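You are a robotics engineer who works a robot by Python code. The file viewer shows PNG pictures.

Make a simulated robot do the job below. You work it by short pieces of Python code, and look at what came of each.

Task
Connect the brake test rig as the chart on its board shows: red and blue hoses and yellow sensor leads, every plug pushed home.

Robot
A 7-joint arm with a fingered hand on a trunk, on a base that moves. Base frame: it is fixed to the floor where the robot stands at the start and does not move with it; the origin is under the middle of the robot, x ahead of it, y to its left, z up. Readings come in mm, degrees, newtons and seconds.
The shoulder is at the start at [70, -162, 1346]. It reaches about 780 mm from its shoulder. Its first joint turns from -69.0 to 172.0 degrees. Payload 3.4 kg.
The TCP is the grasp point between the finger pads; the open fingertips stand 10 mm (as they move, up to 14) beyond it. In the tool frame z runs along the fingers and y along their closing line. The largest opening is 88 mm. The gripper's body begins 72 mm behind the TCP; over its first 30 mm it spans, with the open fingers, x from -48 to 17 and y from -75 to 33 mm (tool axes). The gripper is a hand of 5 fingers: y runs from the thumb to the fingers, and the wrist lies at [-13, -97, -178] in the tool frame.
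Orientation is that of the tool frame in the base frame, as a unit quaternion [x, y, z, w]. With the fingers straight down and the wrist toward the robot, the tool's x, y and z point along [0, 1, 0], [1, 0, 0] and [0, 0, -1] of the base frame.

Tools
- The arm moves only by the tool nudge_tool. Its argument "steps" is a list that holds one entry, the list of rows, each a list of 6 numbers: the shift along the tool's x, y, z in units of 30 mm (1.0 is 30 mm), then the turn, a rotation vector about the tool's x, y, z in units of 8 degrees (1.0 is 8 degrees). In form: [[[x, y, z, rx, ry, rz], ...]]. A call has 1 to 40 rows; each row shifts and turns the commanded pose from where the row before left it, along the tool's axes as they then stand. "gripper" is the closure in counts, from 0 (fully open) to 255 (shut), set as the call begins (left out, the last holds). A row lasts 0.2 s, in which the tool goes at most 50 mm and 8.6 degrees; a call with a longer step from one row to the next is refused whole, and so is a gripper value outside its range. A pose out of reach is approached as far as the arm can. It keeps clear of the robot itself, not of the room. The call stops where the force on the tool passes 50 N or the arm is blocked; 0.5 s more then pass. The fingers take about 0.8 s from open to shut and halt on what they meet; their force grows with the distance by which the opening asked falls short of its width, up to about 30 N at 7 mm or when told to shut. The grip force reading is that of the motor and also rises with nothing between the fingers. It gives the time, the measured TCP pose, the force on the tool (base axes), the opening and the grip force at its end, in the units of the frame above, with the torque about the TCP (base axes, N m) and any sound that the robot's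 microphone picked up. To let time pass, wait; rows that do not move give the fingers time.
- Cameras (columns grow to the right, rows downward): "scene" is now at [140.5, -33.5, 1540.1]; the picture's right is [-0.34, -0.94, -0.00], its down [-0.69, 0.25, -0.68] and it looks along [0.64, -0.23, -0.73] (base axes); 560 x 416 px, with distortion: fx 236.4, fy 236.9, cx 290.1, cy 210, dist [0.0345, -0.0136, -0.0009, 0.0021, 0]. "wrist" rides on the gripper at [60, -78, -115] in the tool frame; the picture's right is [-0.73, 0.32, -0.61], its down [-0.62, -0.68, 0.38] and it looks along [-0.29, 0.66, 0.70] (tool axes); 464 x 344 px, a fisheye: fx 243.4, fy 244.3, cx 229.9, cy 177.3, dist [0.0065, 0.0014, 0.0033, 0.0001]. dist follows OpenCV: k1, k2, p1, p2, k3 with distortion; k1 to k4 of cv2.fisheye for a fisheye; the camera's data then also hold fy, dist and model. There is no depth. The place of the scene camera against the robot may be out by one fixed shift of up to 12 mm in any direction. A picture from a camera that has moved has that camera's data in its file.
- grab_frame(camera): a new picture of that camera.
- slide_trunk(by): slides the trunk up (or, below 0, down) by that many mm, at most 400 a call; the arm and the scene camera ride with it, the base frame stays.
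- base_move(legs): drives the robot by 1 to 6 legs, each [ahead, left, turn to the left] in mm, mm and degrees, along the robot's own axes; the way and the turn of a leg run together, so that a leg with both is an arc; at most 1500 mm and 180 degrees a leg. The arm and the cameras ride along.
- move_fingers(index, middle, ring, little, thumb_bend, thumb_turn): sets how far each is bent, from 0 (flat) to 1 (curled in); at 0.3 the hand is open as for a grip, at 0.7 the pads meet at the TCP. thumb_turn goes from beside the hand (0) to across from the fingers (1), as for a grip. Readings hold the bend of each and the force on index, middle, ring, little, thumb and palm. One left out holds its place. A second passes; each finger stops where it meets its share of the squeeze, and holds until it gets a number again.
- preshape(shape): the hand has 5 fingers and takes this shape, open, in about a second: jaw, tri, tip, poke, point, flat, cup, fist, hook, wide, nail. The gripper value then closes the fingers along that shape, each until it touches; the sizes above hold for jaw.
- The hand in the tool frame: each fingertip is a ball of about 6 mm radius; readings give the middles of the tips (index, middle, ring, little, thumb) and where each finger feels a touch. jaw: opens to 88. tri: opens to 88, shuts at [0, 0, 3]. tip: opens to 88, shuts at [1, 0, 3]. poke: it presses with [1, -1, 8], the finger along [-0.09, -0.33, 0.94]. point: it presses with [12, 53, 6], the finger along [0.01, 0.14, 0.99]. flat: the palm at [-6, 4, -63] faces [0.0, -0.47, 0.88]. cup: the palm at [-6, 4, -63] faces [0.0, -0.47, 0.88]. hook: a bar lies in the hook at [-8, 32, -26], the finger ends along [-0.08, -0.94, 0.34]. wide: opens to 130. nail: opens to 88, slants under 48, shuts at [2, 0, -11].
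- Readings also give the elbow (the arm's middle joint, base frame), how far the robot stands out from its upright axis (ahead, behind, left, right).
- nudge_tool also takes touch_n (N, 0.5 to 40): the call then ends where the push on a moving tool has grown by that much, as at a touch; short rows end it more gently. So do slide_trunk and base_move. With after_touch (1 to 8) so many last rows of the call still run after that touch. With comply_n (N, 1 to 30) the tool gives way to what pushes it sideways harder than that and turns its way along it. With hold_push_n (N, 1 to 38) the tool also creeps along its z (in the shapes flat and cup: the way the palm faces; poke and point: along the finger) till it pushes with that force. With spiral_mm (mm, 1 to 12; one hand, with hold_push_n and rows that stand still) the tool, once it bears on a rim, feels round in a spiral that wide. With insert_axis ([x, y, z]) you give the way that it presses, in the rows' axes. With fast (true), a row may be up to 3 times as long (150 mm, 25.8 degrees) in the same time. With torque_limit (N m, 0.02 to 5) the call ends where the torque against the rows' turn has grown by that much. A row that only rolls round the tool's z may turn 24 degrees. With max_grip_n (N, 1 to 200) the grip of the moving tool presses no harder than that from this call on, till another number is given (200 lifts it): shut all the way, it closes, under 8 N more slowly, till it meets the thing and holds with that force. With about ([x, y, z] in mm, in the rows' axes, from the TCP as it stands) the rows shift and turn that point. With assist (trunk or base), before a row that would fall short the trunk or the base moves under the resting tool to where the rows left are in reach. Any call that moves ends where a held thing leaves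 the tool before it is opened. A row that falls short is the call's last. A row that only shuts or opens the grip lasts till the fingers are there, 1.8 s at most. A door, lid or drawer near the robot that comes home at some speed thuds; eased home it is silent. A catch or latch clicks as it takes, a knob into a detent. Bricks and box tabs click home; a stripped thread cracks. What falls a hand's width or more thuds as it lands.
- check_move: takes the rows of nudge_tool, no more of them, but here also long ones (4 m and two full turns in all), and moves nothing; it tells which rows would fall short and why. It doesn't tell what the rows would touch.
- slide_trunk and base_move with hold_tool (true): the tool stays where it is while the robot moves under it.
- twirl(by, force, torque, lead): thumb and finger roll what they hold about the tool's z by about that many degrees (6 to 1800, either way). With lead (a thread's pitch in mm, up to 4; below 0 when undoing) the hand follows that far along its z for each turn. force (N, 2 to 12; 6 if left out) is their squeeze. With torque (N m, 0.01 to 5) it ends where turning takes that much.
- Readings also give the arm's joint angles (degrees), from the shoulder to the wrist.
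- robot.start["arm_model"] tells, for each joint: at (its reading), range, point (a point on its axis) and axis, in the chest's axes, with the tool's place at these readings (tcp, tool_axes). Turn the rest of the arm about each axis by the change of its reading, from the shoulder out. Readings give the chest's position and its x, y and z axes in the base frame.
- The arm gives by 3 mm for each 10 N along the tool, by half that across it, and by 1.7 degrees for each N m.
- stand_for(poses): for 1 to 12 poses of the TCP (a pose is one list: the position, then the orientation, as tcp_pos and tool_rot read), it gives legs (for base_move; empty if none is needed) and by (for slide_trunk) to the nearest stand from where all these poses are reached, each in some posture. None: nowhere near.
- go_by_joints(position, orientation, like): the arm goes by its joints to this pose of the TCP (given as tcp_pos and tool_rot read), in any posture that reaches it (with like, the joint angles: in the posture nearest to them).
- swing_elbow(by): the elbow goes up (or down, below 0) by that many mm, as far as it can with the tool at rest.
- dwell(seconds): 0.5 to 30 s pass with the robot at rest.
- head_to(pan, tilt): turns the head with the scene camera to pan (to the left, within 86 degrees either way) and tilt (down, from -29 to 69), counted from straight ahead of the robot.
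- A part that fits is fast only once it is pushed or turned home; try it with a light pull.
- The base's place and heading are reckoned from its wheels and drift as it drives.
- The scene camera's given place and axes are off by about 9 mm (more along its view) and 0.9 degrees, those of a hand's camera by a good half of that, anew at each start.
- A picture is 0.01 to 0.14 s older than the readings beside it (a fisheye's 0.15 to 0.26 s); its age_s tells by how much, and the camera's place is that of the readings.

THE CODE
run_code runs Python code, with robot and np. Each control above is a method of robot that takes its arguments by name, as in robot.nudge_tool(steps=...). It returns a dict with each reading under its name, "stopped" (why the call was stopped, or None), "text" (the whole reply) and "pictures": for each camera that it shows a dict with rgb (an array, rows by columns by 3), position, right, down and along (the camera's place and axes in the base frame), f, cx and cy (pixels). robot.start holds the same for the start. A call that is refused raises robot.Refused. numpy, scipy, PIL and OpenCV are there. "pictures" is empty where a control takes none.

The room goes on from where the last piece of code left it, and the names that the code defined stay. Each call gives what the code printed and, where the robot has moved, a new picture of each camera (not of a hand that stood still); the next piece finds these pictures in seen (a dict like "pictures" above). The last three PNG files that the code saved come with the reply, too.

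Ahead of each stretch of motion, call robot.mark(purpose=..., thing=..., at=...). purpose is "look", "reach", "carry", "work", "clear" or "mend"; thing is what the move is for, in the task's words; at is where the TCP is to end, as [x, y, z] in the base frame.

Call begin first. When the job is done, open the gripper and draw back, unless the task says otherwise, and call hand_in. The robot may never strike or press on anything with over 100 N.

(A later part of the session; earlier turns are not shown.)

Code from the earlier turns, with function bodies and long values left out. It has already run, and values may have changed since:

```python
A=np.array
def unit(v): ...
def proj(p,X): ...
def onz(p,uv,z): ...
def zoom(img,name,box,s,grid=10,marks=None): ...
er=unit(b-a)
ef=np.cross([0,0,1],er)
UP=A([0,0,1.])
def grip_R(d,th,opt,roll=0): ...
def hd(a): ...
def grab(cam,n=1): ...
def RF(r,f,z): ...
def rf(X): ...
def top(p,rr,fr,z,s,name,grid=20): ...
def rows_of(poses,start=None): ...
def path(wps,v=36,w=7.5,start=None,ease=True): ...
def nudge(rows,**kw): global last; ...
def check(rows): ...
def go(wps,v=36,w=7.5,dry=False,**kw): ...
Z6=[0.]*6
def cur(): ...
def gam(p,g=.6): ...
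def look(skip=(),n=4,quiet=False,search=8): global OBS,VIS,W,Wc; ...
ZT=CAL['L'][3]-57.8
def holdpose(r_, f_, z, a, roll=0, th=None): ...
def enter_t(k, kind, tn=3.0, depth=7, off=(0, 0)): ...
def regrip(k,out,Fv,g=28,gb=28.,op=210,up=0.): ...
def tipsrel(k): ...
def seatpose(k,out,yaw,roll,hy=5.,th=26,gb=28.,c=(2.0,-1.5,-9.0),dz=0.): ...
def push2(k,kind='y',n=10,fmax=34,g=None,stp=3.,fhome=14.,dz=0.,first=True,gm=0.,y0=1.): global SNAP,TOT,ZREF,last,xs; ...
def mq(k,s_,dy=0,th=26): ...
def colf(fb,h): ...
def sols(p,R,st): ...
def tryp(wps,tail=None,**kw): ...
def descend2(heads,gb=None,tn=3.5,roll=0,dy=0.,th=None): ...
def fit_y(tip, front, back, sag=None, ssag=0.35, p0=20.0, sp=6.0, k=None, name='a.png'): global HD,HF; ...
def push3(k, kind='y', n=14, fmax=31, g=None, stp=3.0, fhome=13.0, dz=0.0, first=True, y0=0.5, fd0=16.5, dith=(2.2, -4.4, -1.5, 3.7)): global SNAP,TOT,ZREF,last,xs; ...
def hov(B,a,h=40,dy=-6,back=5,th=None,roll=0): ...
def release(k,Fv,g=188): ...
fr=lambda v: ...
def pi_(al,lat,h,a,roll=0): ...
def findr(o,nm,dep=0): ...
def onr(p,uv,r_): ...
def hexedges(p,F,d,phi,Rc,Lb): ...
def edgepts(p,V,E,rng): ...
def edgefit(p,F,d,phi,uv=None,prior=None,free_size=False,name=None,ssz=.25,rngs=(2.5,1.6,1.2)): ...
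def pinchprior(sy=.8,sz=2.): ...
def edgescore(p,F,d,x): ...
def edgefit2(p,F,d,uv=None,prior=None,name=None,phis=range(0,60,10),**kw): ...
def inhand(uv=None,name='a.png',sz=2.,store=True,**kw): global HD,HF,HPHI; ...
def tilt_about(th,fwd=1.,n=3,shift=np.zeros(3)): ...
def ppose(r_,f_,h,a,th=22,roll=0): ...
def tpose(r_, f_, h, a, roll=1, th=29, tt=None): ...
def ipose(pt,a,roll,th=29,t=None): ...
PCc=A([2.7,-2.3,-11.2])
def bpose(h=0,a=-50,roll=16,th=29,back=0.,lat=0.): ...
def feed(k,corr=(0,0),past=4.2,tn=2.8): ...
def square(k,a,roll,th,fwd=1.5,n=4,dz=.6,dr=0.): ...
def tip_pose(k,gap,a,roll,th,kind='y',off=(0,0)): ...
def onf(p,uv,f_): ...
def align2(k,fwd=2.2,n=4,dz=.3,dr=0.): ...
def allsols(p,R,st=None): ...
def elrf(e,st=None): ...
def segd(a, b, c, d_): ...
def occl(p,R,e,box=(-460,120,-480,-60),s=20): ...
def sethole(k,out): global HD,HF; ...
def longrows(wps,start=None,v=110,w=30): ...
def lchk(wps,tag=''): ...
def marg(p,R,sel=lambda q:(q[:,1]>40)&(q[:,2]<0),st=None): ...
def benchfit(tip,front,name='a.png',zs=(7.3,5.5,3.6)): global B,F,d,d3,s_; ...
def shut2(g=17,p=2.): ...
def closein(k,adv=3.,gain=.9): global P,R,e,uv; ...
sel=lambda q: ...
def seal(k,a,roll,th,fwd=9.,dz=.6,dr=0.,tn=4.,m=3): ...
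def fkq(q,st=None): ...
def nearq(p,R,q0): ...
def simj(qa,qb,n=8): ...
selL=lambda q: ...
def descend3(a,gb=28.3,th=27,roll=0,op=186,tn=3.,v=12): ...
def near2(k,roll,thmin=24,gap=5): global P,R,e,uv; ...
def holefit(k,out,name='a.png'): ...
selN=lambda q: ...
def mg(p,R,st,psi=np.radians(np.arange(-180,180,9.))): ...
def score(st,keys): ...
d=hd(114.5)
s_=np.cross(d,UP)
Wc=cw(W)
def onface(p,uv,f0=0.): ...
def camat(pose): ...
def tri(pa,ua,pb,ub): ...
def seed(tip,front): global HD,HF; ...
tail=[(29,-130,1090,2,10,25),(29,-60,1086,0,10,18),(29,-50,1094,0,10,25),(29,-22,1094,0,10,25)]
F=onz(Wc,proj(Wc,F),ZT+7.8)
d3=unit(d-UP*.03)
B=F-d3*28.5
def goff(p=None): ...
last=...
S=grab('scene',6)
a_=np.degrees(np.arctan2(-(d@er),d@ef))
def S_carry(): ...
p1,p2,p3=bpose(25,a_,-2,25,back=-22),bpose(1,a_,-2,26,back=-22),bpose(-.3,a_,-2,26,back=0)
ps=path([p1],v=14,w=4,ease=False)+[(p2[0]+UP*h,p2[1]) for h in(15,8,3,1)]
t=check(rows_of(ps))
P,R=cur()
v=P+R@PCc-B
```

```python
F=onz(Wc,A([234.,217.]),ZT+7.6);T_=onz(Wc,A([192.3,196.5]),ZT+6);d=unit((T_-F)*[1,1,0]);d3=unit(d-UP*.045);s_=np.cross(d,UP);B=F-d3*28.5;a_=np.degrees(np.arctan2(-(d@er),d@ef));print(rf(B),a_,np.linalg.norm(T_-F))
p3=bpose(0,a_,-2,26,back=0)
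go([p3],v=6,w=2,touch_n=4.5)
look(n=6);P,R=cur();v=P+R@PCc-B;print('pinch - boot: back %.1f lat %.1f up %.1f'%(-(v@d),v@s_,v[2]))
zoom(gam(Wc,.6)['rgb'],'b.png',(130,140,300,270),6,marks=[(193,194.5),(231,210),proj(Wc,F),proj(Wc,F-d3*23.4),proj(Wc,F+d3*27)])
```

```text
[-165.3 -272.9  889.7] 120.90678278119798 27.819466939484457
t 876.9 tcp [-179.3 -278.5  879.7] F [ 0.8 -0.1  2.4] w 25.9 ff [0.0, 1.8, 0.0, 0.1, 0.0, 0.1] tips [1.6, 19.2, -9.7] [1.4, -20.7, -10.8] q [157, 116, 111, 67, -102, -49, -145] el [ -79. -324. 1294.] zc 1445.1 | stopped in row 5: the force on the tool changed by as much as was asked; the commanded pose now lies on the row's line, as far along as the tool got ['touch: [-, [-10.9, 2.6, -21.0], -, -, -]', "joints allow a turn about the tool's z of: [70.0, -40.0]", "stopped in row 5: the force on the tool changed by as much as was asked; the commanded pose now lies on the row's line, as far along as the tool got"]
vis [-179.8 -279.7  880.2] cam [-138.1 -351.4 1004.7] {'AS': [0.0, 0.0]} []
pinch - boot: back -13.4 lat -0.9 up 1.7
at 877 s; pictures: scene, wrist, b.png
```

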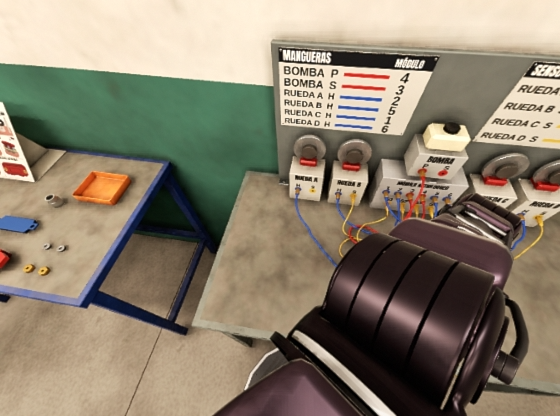

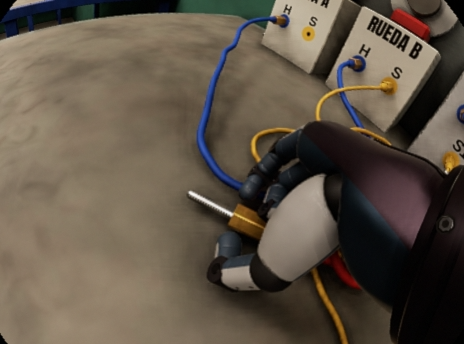

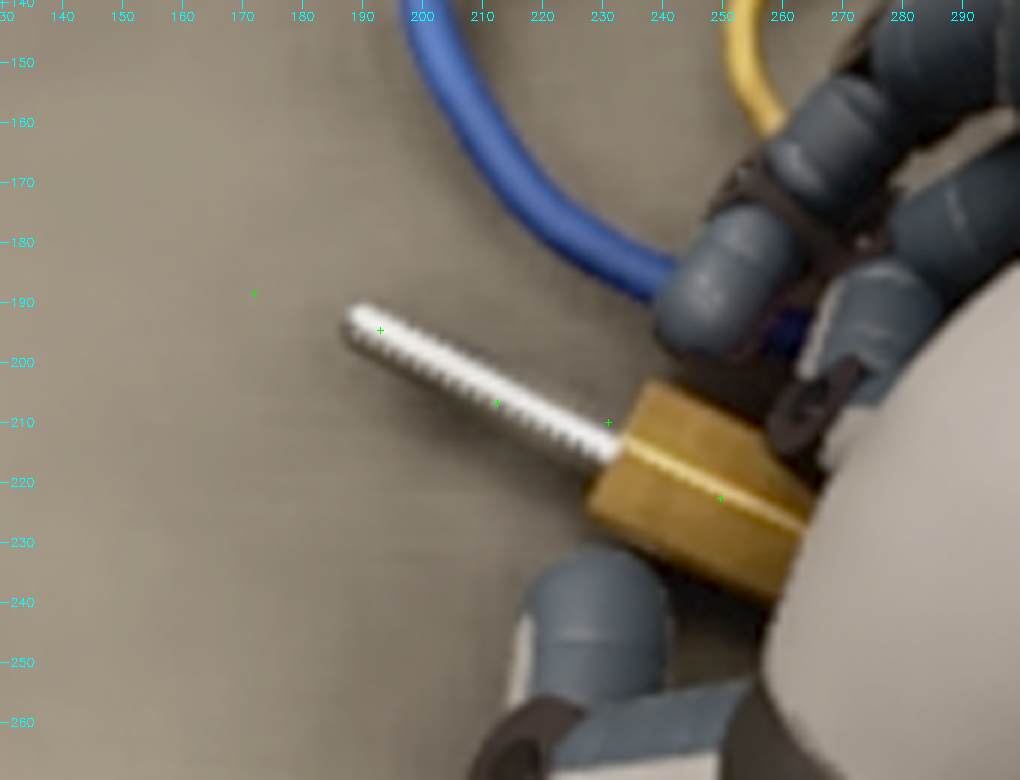

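```python
F=onz(Wc,A([232.8,214.5]),ZT+7.6);T_=onz(Wc,A([190.8,193.7]),ZT+6.5);d=unit((T_-F)*[1,1,0]);d3=unit(d-UP*.04);s_=np.cross(d,UP);B=F-d3*28.5;a_=np.degrees(np.arctan2(-(d@er),d@ef));print(rf(F),a_,np.linalg.norm(T_-F))
P,R=cur();v=P+R@PCc-F;print('pinch - front: ahead %.1f lat %.1f up %.1f'%(v@d,v@s_,v[2]))
Rg=grip_R(hd(a_),17,'A',-2);pn=(F+d3*8+UP*.4-Rg@PCc,Rg)
tow=[holdpose(*c) for c in[(-205,-299,897,126,-1,20),(-250,-350,905,140,0,27),(-283,-400,905,146,0,29),(-305,-438,893,146,0,24)]]
rg=[holdpose(*c) for c in[(-290,-415,915,146,0,26),(-283,-406,888,146,0,26),(-283,-412,915,140,0,31),(-170,-385,955,110,0,36),(-45,-315,990,64,2,35),(20,-220,1045,22,6,32)]+tail]
lchk([pn]+tow+rg)
for p_ in [pn]+tow: print(allsols(*p_))
```

```text
[-179.4 -280.1  888.4] 117.85212759791607 28.01293356801231
pinch - front: ahead -2.5 lat -1.9 up 3.0
 18 would fall short: row 5, 6 (row 5: joint 3, 7 at its end (1 is at the shoulder); short by 21.0 mm and 3.0 degrees; another posture of the arm reaches the last pose; with assist the robot looks for a place from which the rows are in reach)
['out 32 [-34, 4, 51, 79, 80, -45, -56]', 'mid 35 [-29, 1, 59, 79, 74, -52, -58]', 'outflip 43 [-20, 66, -73, 79, 102, 48, 11]']
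['out 32 [-33, 4, 51, 81, 79, -54, -58]', 'mid 31 [-31, 2, 55, 81, 76, -57, -59]', 'outflip 45 [-20, 68, -72, 81, 93, 45, 12]']
['out 27 [-37, 5, 42, 86, 82, -60, -59]', 'mid 23 [-35, 3, 46, 86, 79, -63, -59]', 'outflip 50 [-16, 68, -74, 86, 78, 39, 16]']
['out 24 [-42, 6, 30, 91, 83, -54, -58]', 'mid 26 [-40, 3, 34, 91, 81, -58, -58]', 'outflip 52 [-3, 65, -90, 91, 86, 40, 5]']
['out 19 [-47, 7, 17, 96, 80, -36, -54]', 'mid 24 [-41, -5, 31, 96, 72, -52, -60]', 'in 14 [-35, -13, 43, 96, 65, -63, -65]', 'outflip 47 [0, 60, -95, 96, 104, 44, -17]']
at 877 s; pictures: scene, wrist
```

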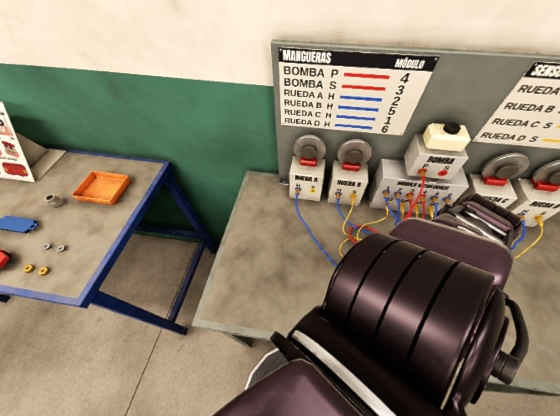

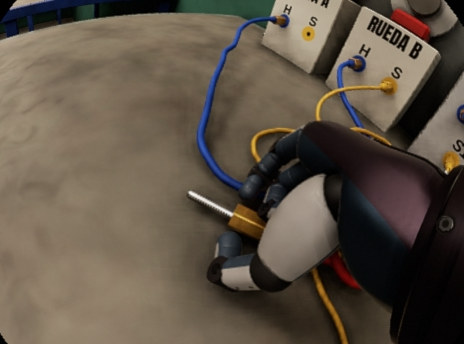

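```python
tow=[holdpose(*c) for c in[(-205,-300,896,126,-1,20),(-232,-335,901,138,0,24),(-252,-366,899,143,0,25)]]
rg=[holdpose(*c) for c in[(-254,-369,890,143,0,22),(-245,-355,912,143,0,26),(-232,-340,888,143,0,26),(-245,-360,912,146,0,31),(-268,-425,940,151,0,37),(-170,-390,960,112,0,36),(-45,-315,990,64,2,35),(20,-220,1045,22,6,32)]+tail]
if lchk([pn]+tow+rg):
    robot.mark(purpose='mend',thing='red plug: take it by the nipple to tow it clear of the loop',at=pn[0].tolist())
    go([(pn[0]+UP*3.5-d*2,pn[1]),(pn[0]+UP*1.5,pn[1]),pn],v=5,w=4,touch_n=4.5)
    look(n=6);P,R=cur();v=P+R@PCc-F;print('pinch - front: ahead %.1f lat %.1f up %.1f'%(v@d,v@s_,v[2]))
    zoom(gam(Wc,.6)['rgb'],'b.png',(150,140,320,280),6,marks=[proj(Wc,F),proj(Wc,F+d3*27),proj(Wc,P+R@PCc)])
```

```text
19 every row is in reach
t 878.1 tcp [-187.6 -281.9  878.3] F [0.6 0.9 3.3] w 26.6 ff [0.0, 2.2, 0.0, 0.0, 0.1, 0.1] tips [0.5, 18.4, -11.0] [1.4, -20.7, -10.8] q [154, 115, 117, 79, -81, -45, -170] el [ -73. -323. 1303.] zc 1445.2 | None ['touch: [-, [-10.8, 2.8, -20.1], -, -, -]', "joints allow a turn about the tool's z of: [40.0, -80.0]"]
vis [-187.8 -281.9  877.9] cam [-169.6 -366.1 1000.2] {'AS': [0.0, 0.0]} []
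pinch - front: ahead 7.6 lat -0.3 up 0.9
at 878 s; pictures: scene, wrist, b.png
```

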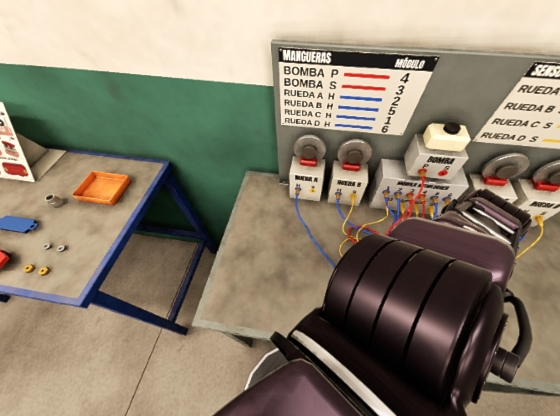

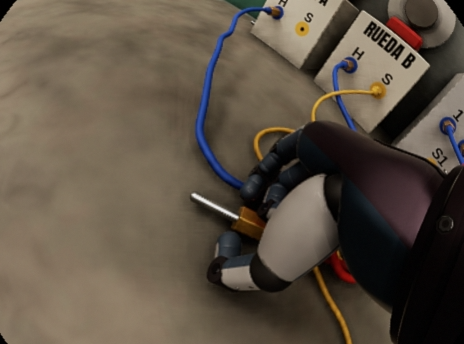

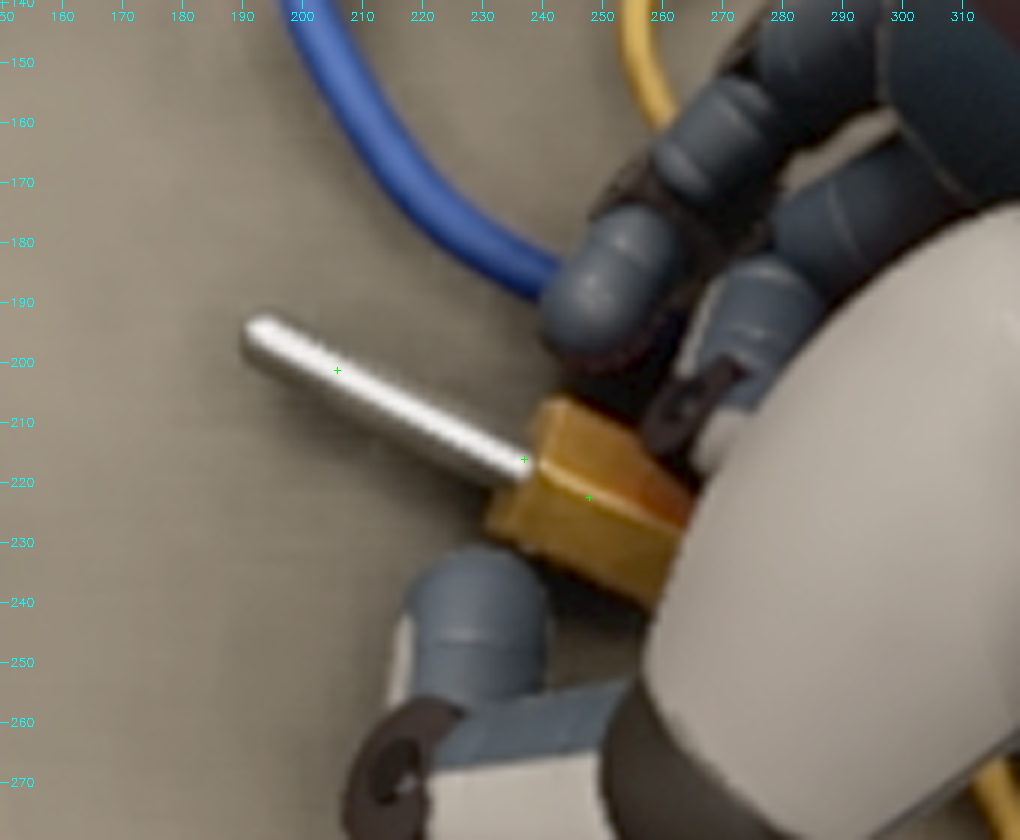

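```python
P,R=cur();Rg=grip_R(hd(121),19,'A',-2);c0=P+R@PCc
go([(c0+hd(122)*18+UP*.5-Rg@PCc,Rg)],v=6,w=2,touch_n=5)
look(n=6);P,R=cur()
zoom(gam(Wc,.6)['rgb'],'b.png',(150,140,320,280),6,marks=[(238.5,218),proj(Wc,P+R@PCc)])
```

```text
t 880.7 tcp [-202.6 -289.5  878.1] F [1.8 1.4 4.2] w 25.2 ff [0.0, 2.2, 0.7, 0.0, 0.0, 0.0] tips [0.0, 19.4, -9.5] [1.4, -20.7, -10.8] q [155, 115, 116, 80, -84, -44, -170] el [ -81. -320. 1299.] zc 1445.1 | None ['touch: [-, [-10.0, 4.1, -19.6], [-24.8, 3.3, -25.9], -, -]', "joints allow a turn about the tool's z of: [30.0, -70.0]"]
vis [-202.8 -289.7  878.2] cam [-177.  -370.7 1001.3] {'AS': [0.0, 0.0]} []
at 881 s; pictures: scene, wrist, b.png
```

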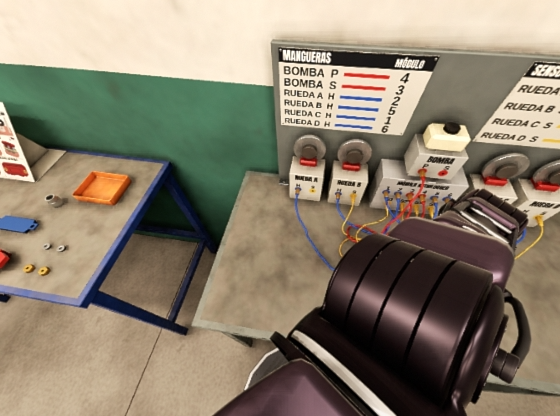

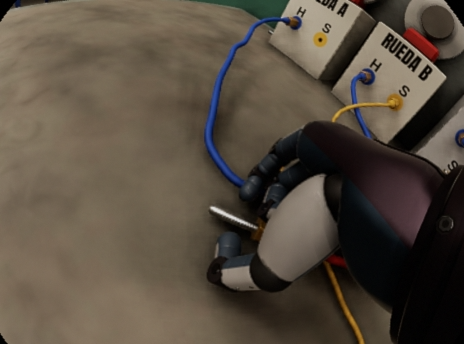

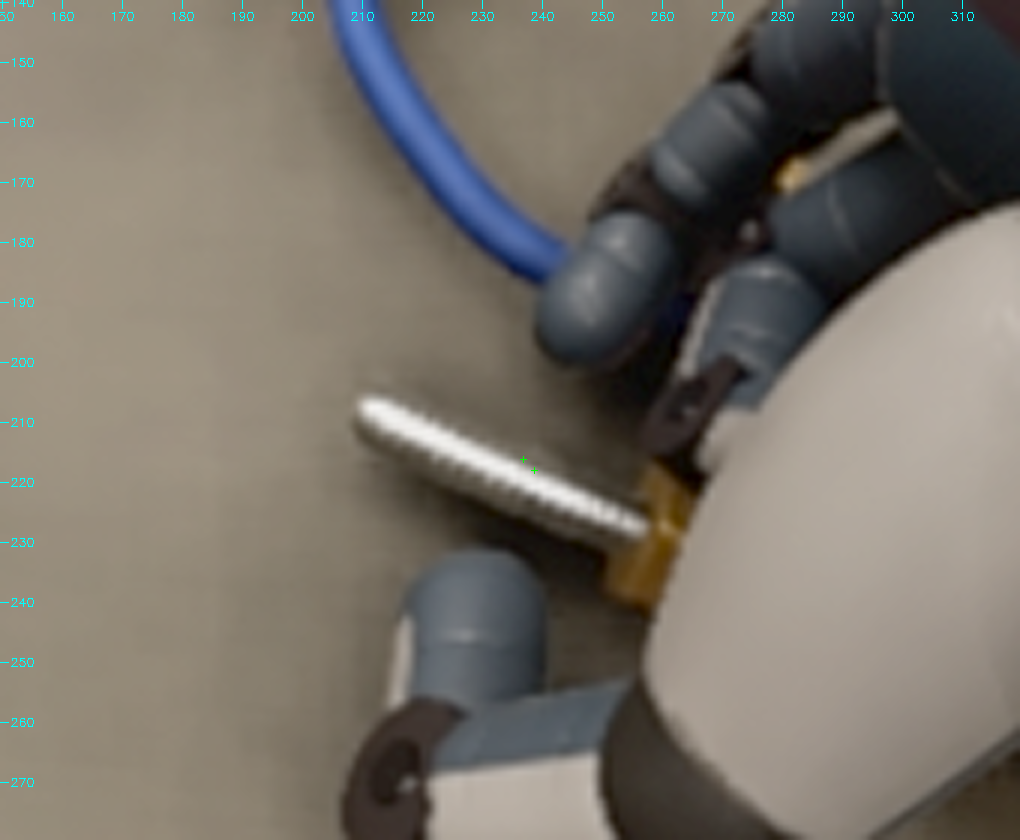

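```python
nudge([Z6]*6,gripper=255,max_grip_n=15);goff(19);look(n=6,quiet=True)
zoom(gam(Wc,.6)['rgb'],'b.png',(150,140,320,280),6,marks=[(238.5,218)])
```

```text
t 884.8 tcp [-202.2 -290.3  877.7] F [1.7 2.8 5.4] w 0.2 ff [14.1, 0.0, 0.0, 0.0, 13.4, 0.1] tips [4.4, 2.6, -9.9] [2.1, -11.2, -12.6] q [155, 115, 116, 79, -84, -44, -169] el [ -81. -320. 1299.] zc 1445.1 | None ['mean force: [1.44, -1.9, 4.2]', 'touch: [[2.5, -0.4, -6.2], -, -, -, [3.5, -6.3, -7.0]]', "joints allow a turn about the tool's z of: [30.0, -70.0]"]
contact toward palm: index -4.1 thumb -4.8
at 885 s; pictures: scene, wrist, b.png
```

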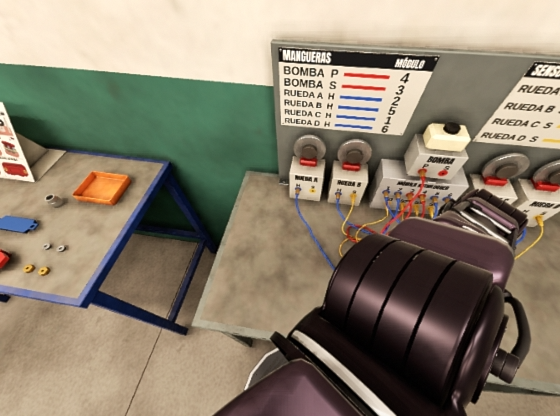

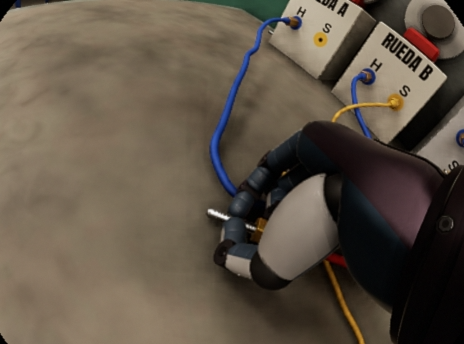

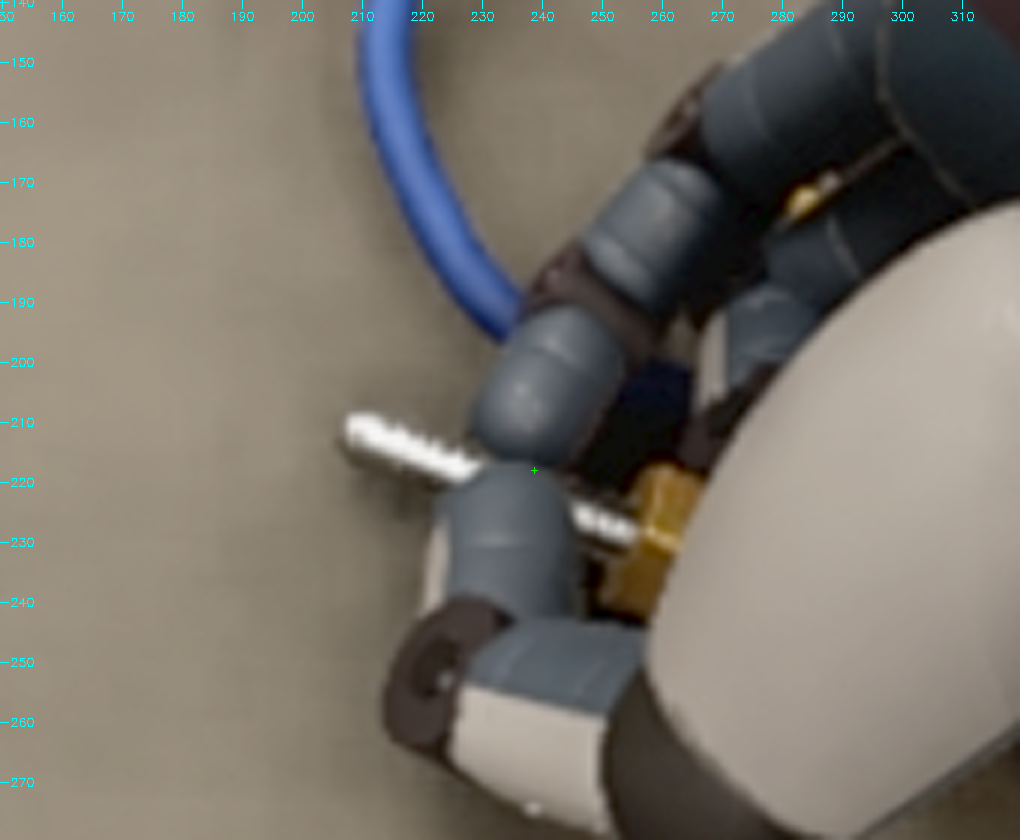

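```python
robot.mark(purpose='mend',thing='red plug: tow it clear of the loop',at=tow[-1][0].tolist())
wp=[holdpose(-207,-294,898,123,-1,20),holdpose(-228,-322,904,135,0,24)]
if tryp(wp,v=8,w=3): go(wp,v=8,w=3,touch_n=8);goff(19)
look(n=6,quiet=True)
zoom(gam(Wc,.6)['rgb'],'b.png',(150,120,380,300),5,marks=[(238.5,218)])
S=grab('scene',6);zoom(S['rgb'],'a.png',(300,160,470,280),6,grid=20)
```

```text
8 every row is in reach
t 887.4 tcp [-230.5 -324.9  891.2] F [ 1.8  0.8 -0.9] w 0.2 ff [15.1, 0.0, 0.0, 0.0, 13.4, 0.1] tips [2.7, 3.5, -9.5] [2.9, -10.0, -11.8] q [155, 113, 117, 83, -101, -38, -163] el [ -81. -311. 1311.] zc 1445.3 | None ['touch: [[2.2, -1.7, -6.5], -, -, -, [3.4, -6.0, -6.8]]', "joints allow a turn about the tool's z of: [20.0, -60.0]"]
contact toward palm: index -3.0 thumb -4.6
at 887 s; pictures: scene, wrist, b.png, a.png
```

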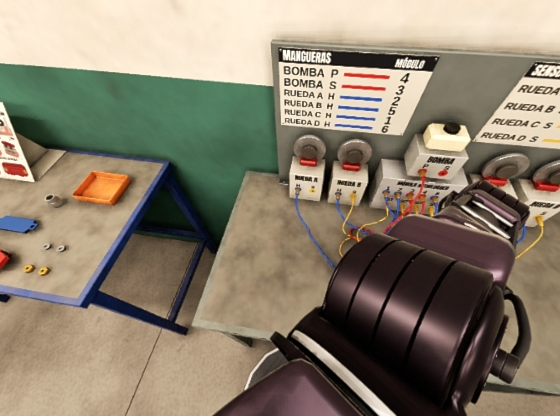

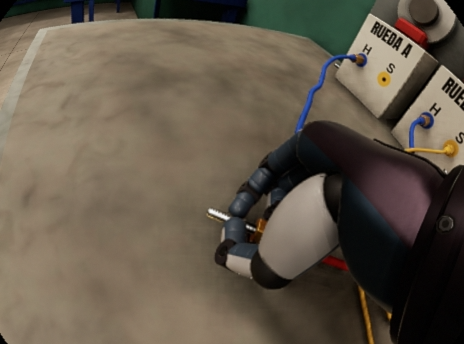

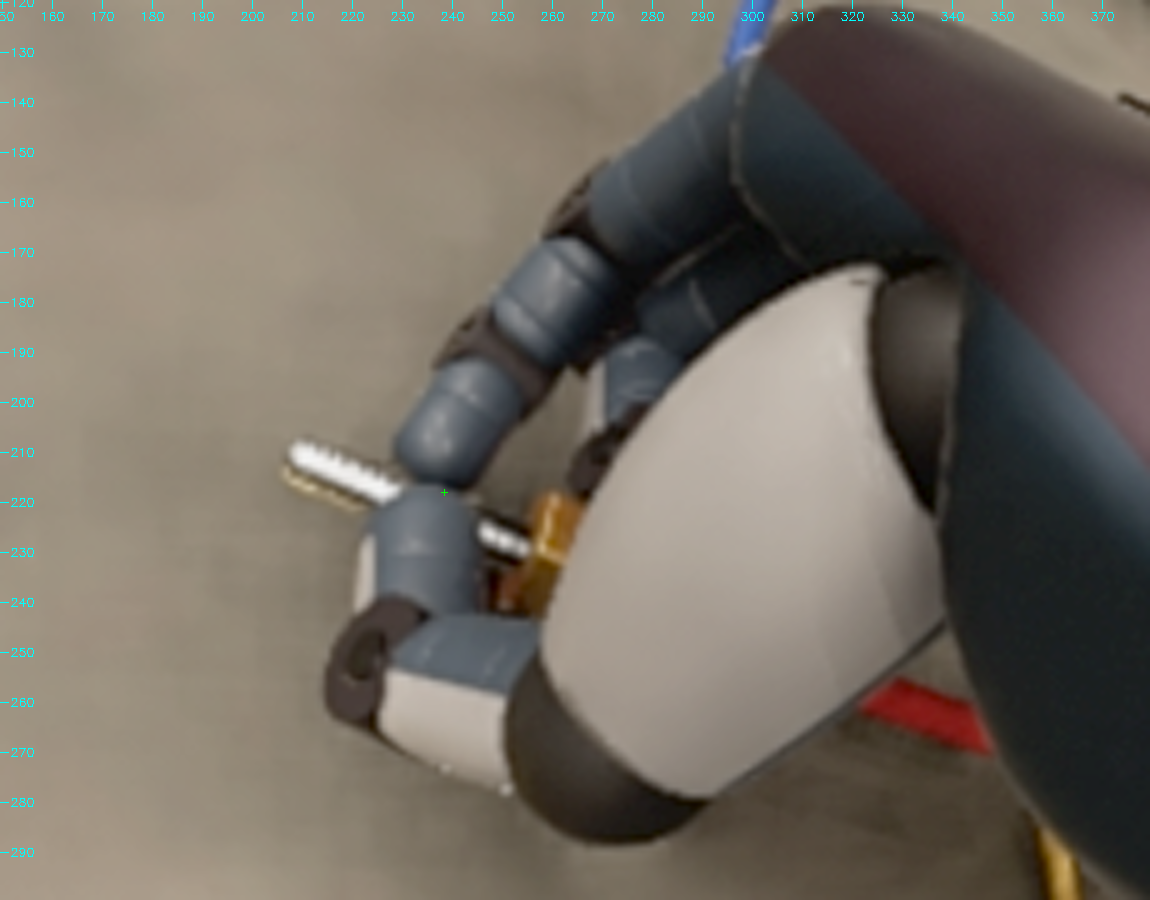

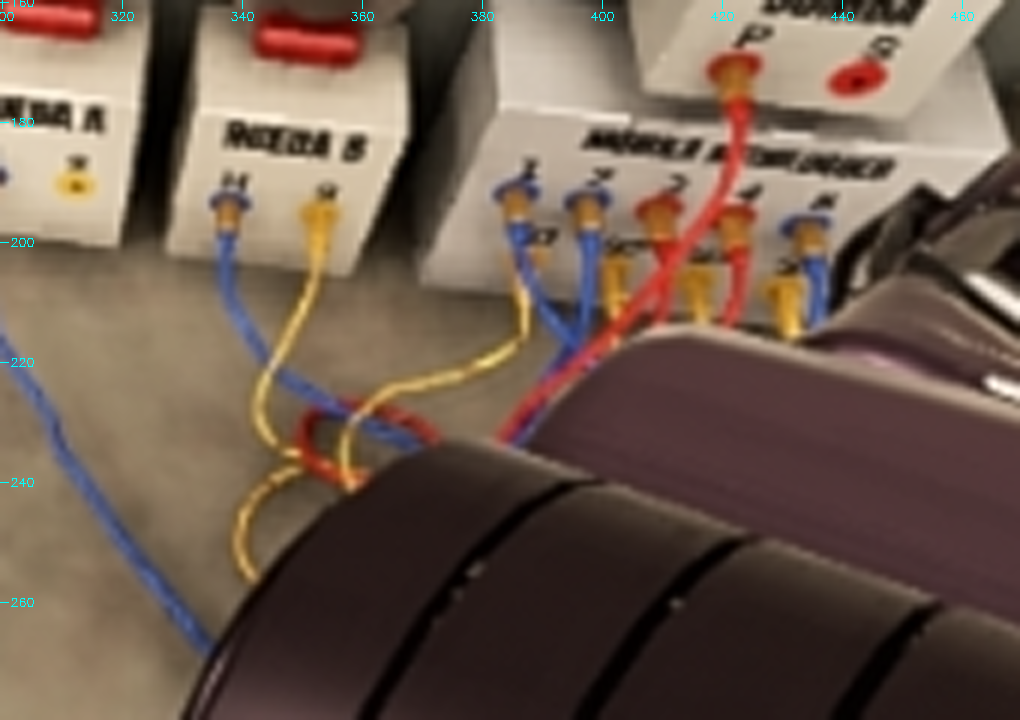

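```python
def plan(end,h,th):
    e_=A(end,float);b=e_-A([-np.sin(np.radians(h)),np.cos(np.radians(h))])*41;m=(e_+[-228,-322])/2
    tw=[holdpose(m[0]-4,m[1],906,(135+h)/2+2,0,th),holdpose(*e_,903,h,0,th),holdpose(*e_,893,h,0,th-2)]
    rg=[holdpose(*c) for c in[((b[0]+e_[0])/2,(b[1]+e_[1])/2,915,h,0,27),(*b,888,h,0,26),(b[0]-8,b[1]-14,915,h,0,32),(-170,-385,960,112,0,36),(-45,-315,990,64,2,35),(20,-220,1045,22,6,32)]+tail]
    return tw,rg
for end,h,th in(((-270,-435),152,26),((-255,-440),158,26),((-265,-410),148,25),((-280,-425),148,27)):
    tw,rg=plan(end,h,th);lchk(tw+rg,str((end,h,th)))
```

```text
((-270, -435), 152, 26) 16 every row is in reach
((-255, -440), 158, 26) 16 every row is in reach
((-265, -410), 148, 25) 16 every row is in reach
((-280, -425), 148, 27) 16 every row is in reach
at 887 s; pictures: scene, wrist
```

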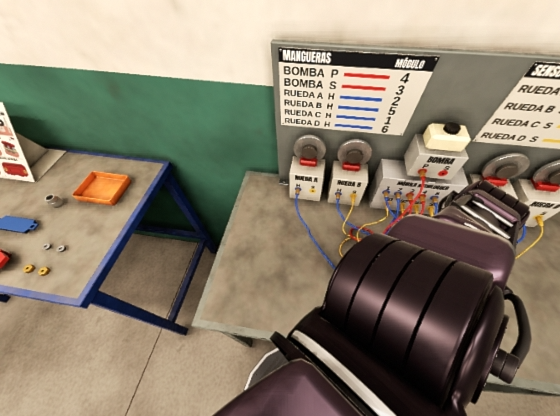

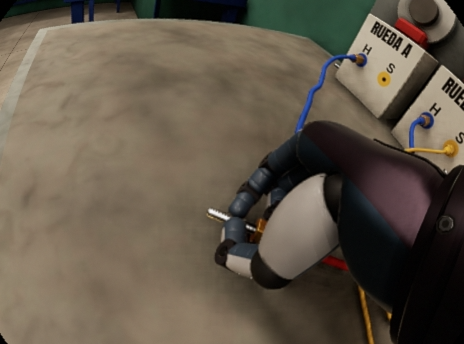

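```python
tw,rg=plan((-280,-430),149,27)
robot.mark(purpose='carry',thing='red hose: draw slack for BOMBA S',at=tw[1][0].tolist())
if lchk(tw+rg): go(tw[:2],v=12,w=3,touch_n=6);goff(19)
look(n=6,quiet=True)
zoom(gam(Wc,.6)['rgb'],'b.png',(150,120,380,300),5,marks=[(238.5,218)])
S=grab('scene',6);zoom(S['rgb'],'a.png',(300,160,470,280),6,grid=20)
```

```text
16 every row is in reach
t 892.7 tcp [-281.7 -435.1  893.7] F [1.  0.6 0. ] w 0.2 ff [14.4, 0.0, 0.0, 0.0, 13.5, 0.0] tips [2.7, 3.5, -9.5] [2.9, -10.0, -11.8] q [140, 125, 142, 94, -120, -18, -173] el [ -48. -375. 1286.] zc 1446.8 | None ['touch: [[2.4, -1.6, -5.1], -, -, -, [2.5, -5.8, -7.7]]', "joints allow a turn about the tool's z of: [0.0, -50.0]"]
contact toward palm: index -4.3 thumb -4.0
at 893 s; pictures: scene, wrist, b.png, a.png
```

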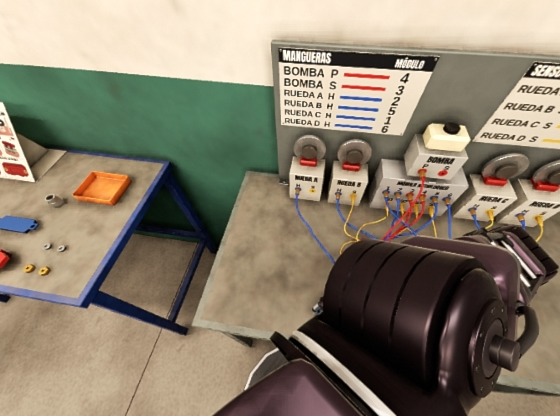

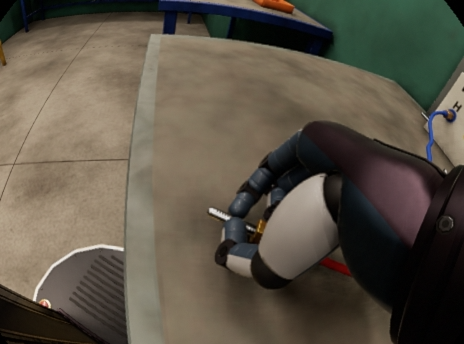

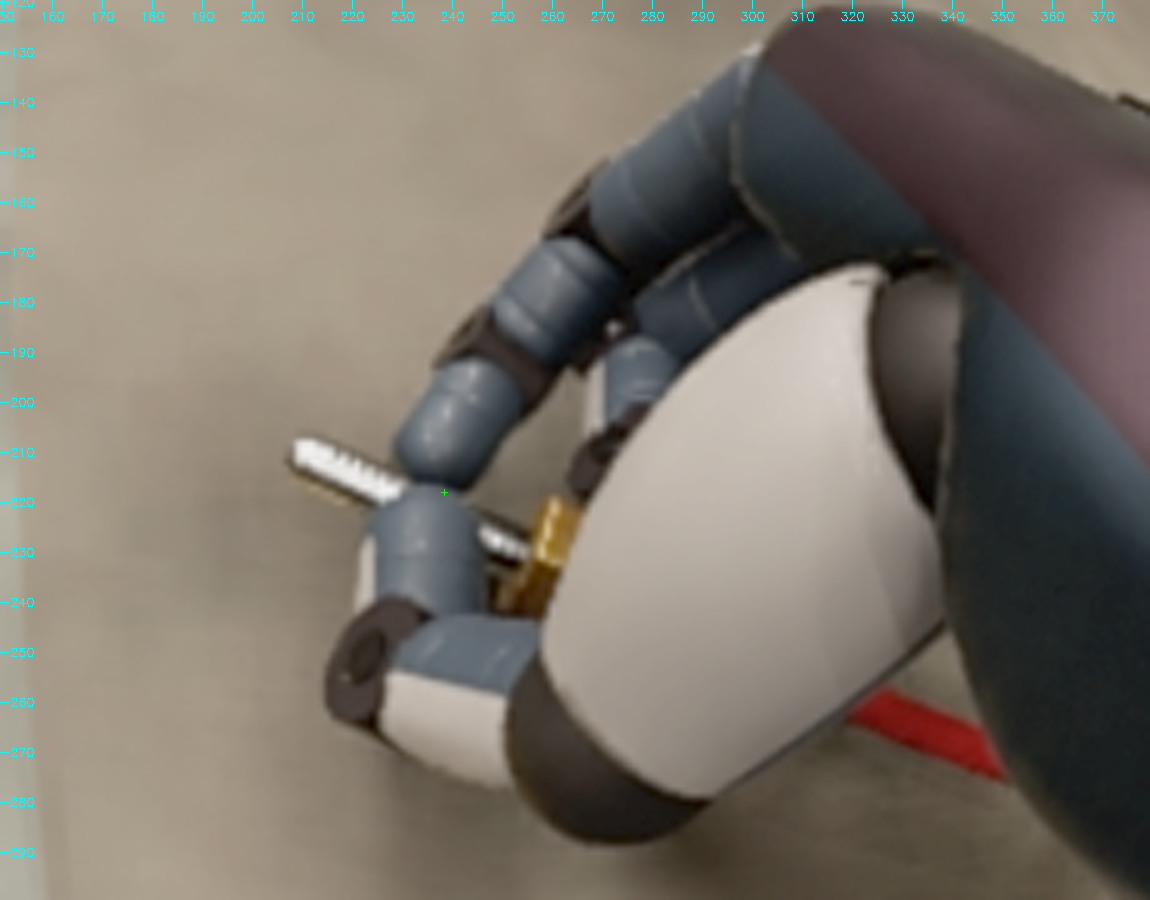

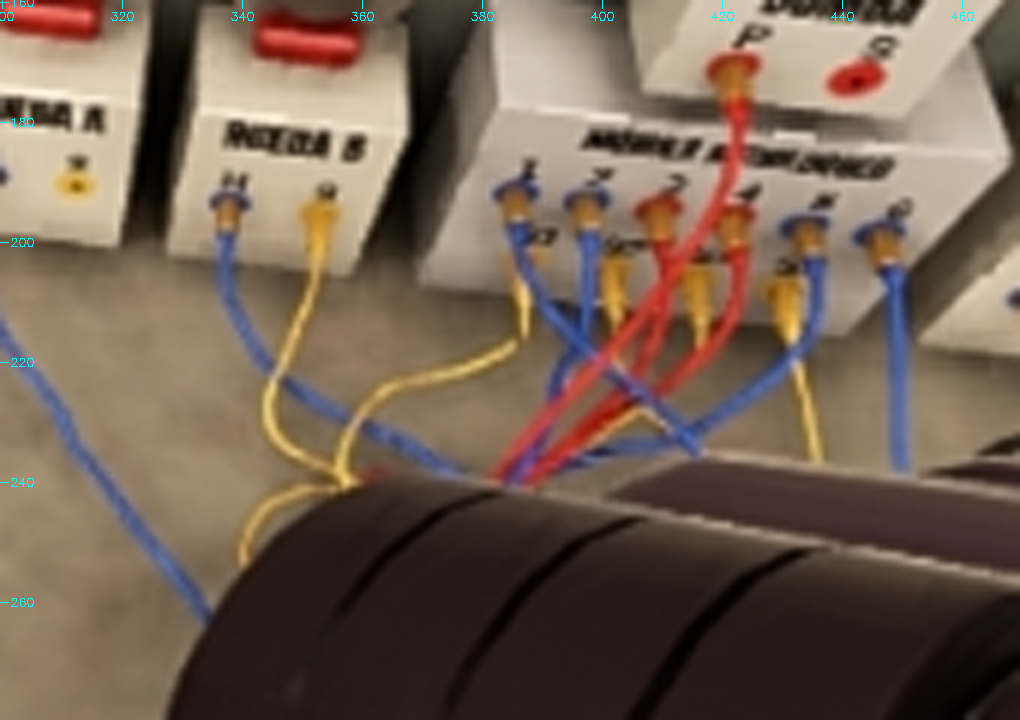

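```python
def plan2(far,lay):
    e_=A(lay[:2],float);h=lay[2];b=e_-A([-np.sin(np.radians(h)),np.cos(np.radians(h))])*41
    tw=[holdpose(*far),holdpose(*e_,906,h,0,28),holdpose(*e_,893,h,0,25)]
    rg=[holdpose(*c) for c in[((b[0]+e_[0])/2,(b[1]+e_[1])/2,915,h,0,27),(*b,888,h,0,26),(b[0]-6,b[1]-4,915,h-5,0,31),(-120,-365,965,95,0,35),(-45,-315,990,64,2,35),(20,-220,1045,22,6,32)]+tail]
    return tw,rg
for far,lay in(((-315,-495,915,152,0,36),(-215,-440,130)),((-295,-505,915,158,0,34),(-215,-440,130)),((-270,-520,915,165,0,32),(-200,-440,135)),((-315,-495,925,152,0,42),(-215,-440,130))):
    tw,rg=plan2(far,lay);lchk(tw+rg,str((far,lay)));print(allsols(*tw[0]))
```

```text
((-315, -495, 915, 152, 0, 36), (-215, -440, 130)) 17 would fall short: row 4 (row 4: joint 3, 7 at its end (1 is at the shoulder); short by 5.0 mm and 2.0 degrees; another posture of the arm reaches the last pose; with assist the robot looks for a place from which the rows are in reach)
['out 18 [-48, 37, -18, 97, 141, -13, -87]', 'mid 22 [-43, -6, 30, 97, 77, -63, -61]', 'in 13 [-39, -12, 38, 97, 72, -70, -63]', 'outflip 46 [-1, 59, -96, 97, 88, 40, -4]']
((-295, -505, 915, 158, 0, 34), (-215, -440, 130)) 16 would fall short: row 3 (row 3: joint 3, 7 at its end (1 is at the shoulder); short by 5.0 mm and 2.0 degrees; another posture of the arm reaches the last pose; with assist the robot looks for a place from which the rows are in reach)
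['out 17 [-49, 40, -21, 97, 146, -13, -95]', 'mid 19 [-46, -3, 27, 97, 78, -62, -65]', 'in 8 [-41, -12, 39, 97, 70, -74, -68]', 'outflip 46 [-3, 60, -95, 97, 84, 37, -7]']
((-270, -520, 915, 165, 0, 32), (-200, -440, 135)) 17 every row is in reach
['out 14 [-52, 40, -20, 97, 136, -16, -92]', 'mid 17 [-48, -3, 28, 97, 77, -66, -71]', 'in 4 [-42, -12, 40, 97, 69, -78, -75]', 'outflip 46 [-6, 61, -93, 97, 80, 35, -11]']
((-315, -495, 925, 152, 0, 42), (-215, -440, 130)) 17 would fall short: row 4 (row 4: joint 3, 7 at its end (1 is at the shoulder); short by 5.0 mm and 2.0 degrees; another posture of the arm reaches the last pose; with assist the robot looks for a place from which the rows are in reach)
['out 20 [-36, 52, -44, 96, -144, -20, -145]', 'mid 21 [-44, -2, 28, 96, 83, -64, -58]', 'in 1 [-36, -13, 43, 96, 72, -80, -61]', 'outflip 48 [-1, 60, -95, 96, 78, 40, 9]']
at 893 s; pictures: scene, wrist
```

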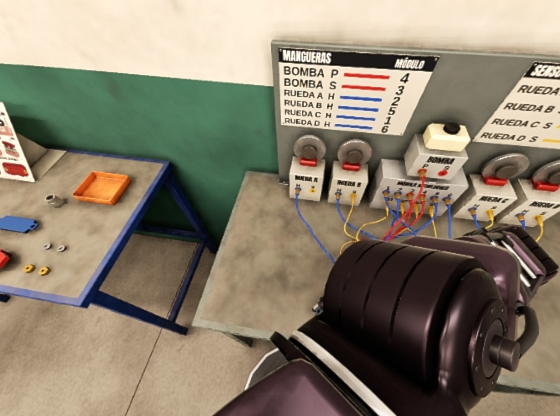

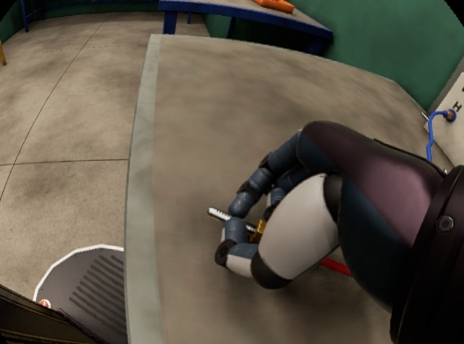

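```python
tw,rg=plan2((-305,-495,912,154,0,35),(-203,-440,134))
if lchk(tw+rg):
    go(tw[:1],v=12,w=3,touch_n=6);goff(19)
    S=grab('scene',6);zoom(S['rgb'],'a.png',(300,160,470,280),6,grid=20)
    if not last['stopped'] and last['finger forces'][0]>8:
        robot.mark(purpose='mend',thing='red plug: lay down for the grip on its boot',at=tw[2][0].tolist())
        go(tw[1:2],v=18,w=4);goff(19)
look(n=6,quiet=True)
zoom(gam(Wc,.6)['rgb'],'b.png',(150,120,380,300),5,marks=[(238.5,218)])
```

```text
17 every row is in reach
t 896.7 tcp [-306.3 -498.6  901.9] F [ 1.5  0.7 -1.1] w 0.2 ff [14.4, 0.0, 0.1, 0.0, 14.2, 0.0] tips [2.7, 3.5, -9.5] [2.9, -10.0, -11.8] q [145, 127, 134, 97, -124, -18, -170] el [ -58. -377. 1270.] zc 1446.8 | None ['touch: [[2.5, -0.8, -5.6], -, -, -, [1.6, -7.2, -7.4]]', "joints allow a turn about the tool's z of: [0.0, -40.0]"]
contact toward palm: index -3.8 thumb -4.6
t 898.9 tcp [-206.3 -443.1  894.1] F [-0.3 -0.6 -0.5] w 0.2 ff [14.9, 0.1, 0.1, 0.0, 14.2, 0.0] tips [2.7, 3.5, -9.5] [2.3, -10.6, -11.4] q [135, 124, 131, 87, -109, -42, -171] el [ -39. -377. 1296.] zc 1446.5 | None ['touch: [[2.9, -1.0, -6.3], -, -, -, [1.8, -5.8, -7.3]]', "joints allow a turn about the tool's z of: [10.0, -60.0]"]
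contact toward palm: index -3.0 thumb -4.0
at 899 s; pictures: scene, wrist, a.png, b.png
```

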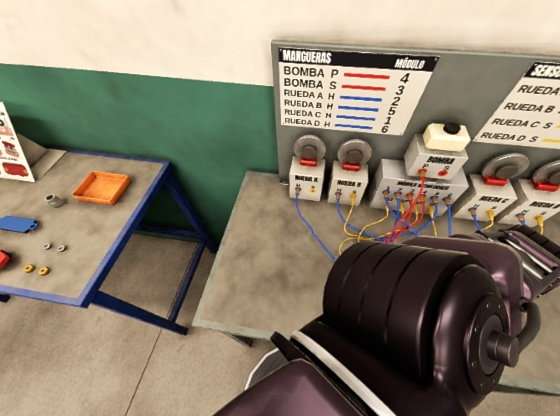

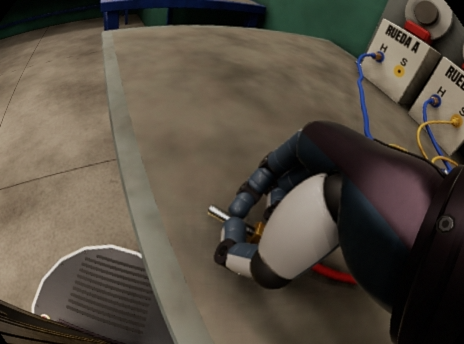

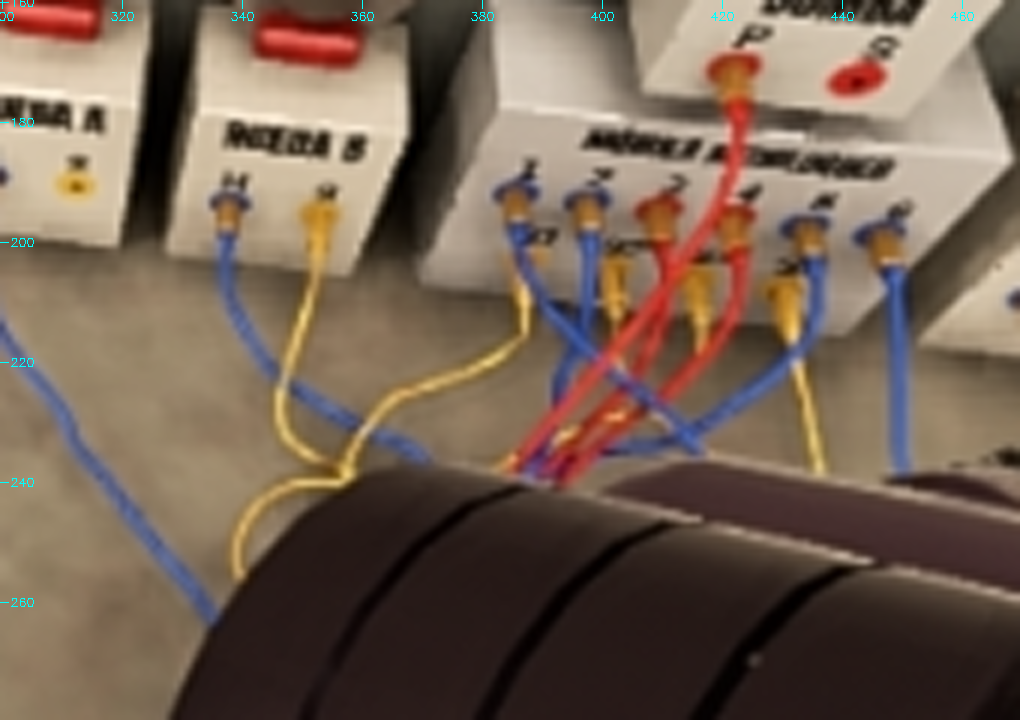

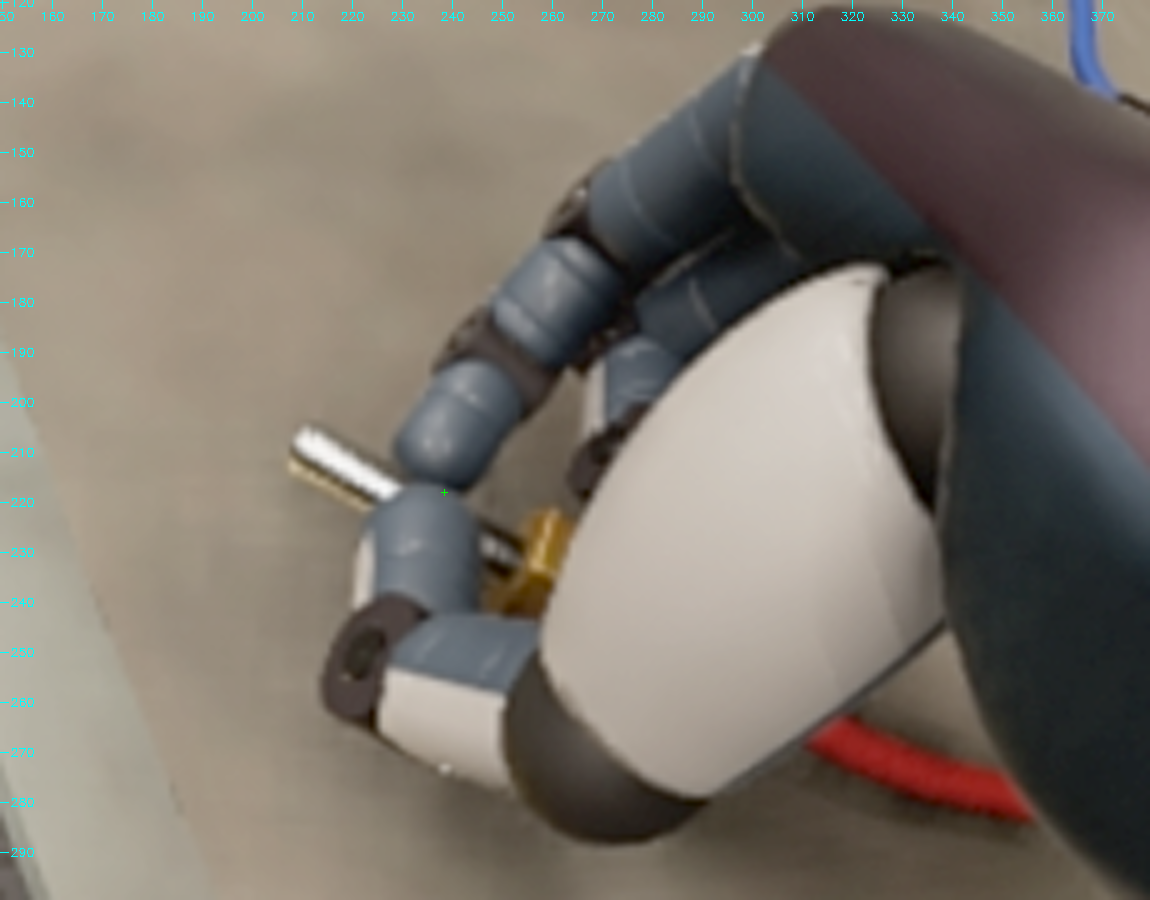

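```python
go([holdpose(-203,-440,894,134,0,26)],v=6,w=2,touch_n=3)
nudge([Z6,Z6],gripper=186)
Bb=RF(-176,-411,ZT+7.3);w4=hov(Bb,134,38,th=27,back=4)
P,R=cur();robot.mark(purpose='reach',thing='red plug, by its boot',at=w4[0].tolist())
if tryp([(P+UP*16,R),w4],v=16): go([(P+UP*16,R),w4],v=16)
look(n=8);zoom(gam(Wc,.7)['rgb'],'b.png',(100,100,330,300),5,marks=[proj(Wc,Bb)])
```

```text
t 900.0 tcp [-207.3 -440.5  883.6] F [-0.3 -0.3  0.3] w 0.2 ff [14.9, 0.1, 0.1, 0.0, 15.0, 0.1] tips [2.7, 3.5, -9.5] [2.3, -10.6, -11.4] q [133, 128, 138, 86, -111, -37, -172] el [ -32. -396. 1292.] zc 1447.3 | None ['touch: [[4.3, -1.5, -5.8], -, -, -, [2.9, -6.0, -7.5]]', "joints allow a turn about the tool's z of: [0.0, -60.0]"]
t 901.8 tcp [-207.  -440.2  883.6] F [ 0.1 -0.6 -0.1] w 23.8 ff [0.0, 0.1, 0.0, 0.0, 0.1, 0.0] tips [2.1, 17.9, -9.9] [2.5, -18.6, -11.2] q [133, 128, 138, 86, -111, -37, -172] el [ -32. -396. 1292.] zc 1447.2 | None ['mean force: [-0.12, 0.12, 0.05]', "joints allow a turn about the tool's z of: [0.0, -60.0]"]
5 every row is in reach
t 903.3 tcp [-171.5 -414.5  916.4] F [0.3 0.  0.4] w 23.6 ff [0.0, 0.1, 0.1, 0.0, 0.1, 0.1] tips [2.1, 17.9, -9.9] [2.5, -18.6, -11.2] q [127, 120, 138, 88, -112, -44, -165] el [ -26. -367. 1329.] zc 1445.2 | None ["joints allow a turn about the tool's z of: [20.0, -70.0]"]
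vis [-171.9 -415.2  916.3] cam [-117.8 -472.6 1043.3] {'AS': [0.0, 0.0]} []
at 903 s; pictures: scene, wrist, b.png
```

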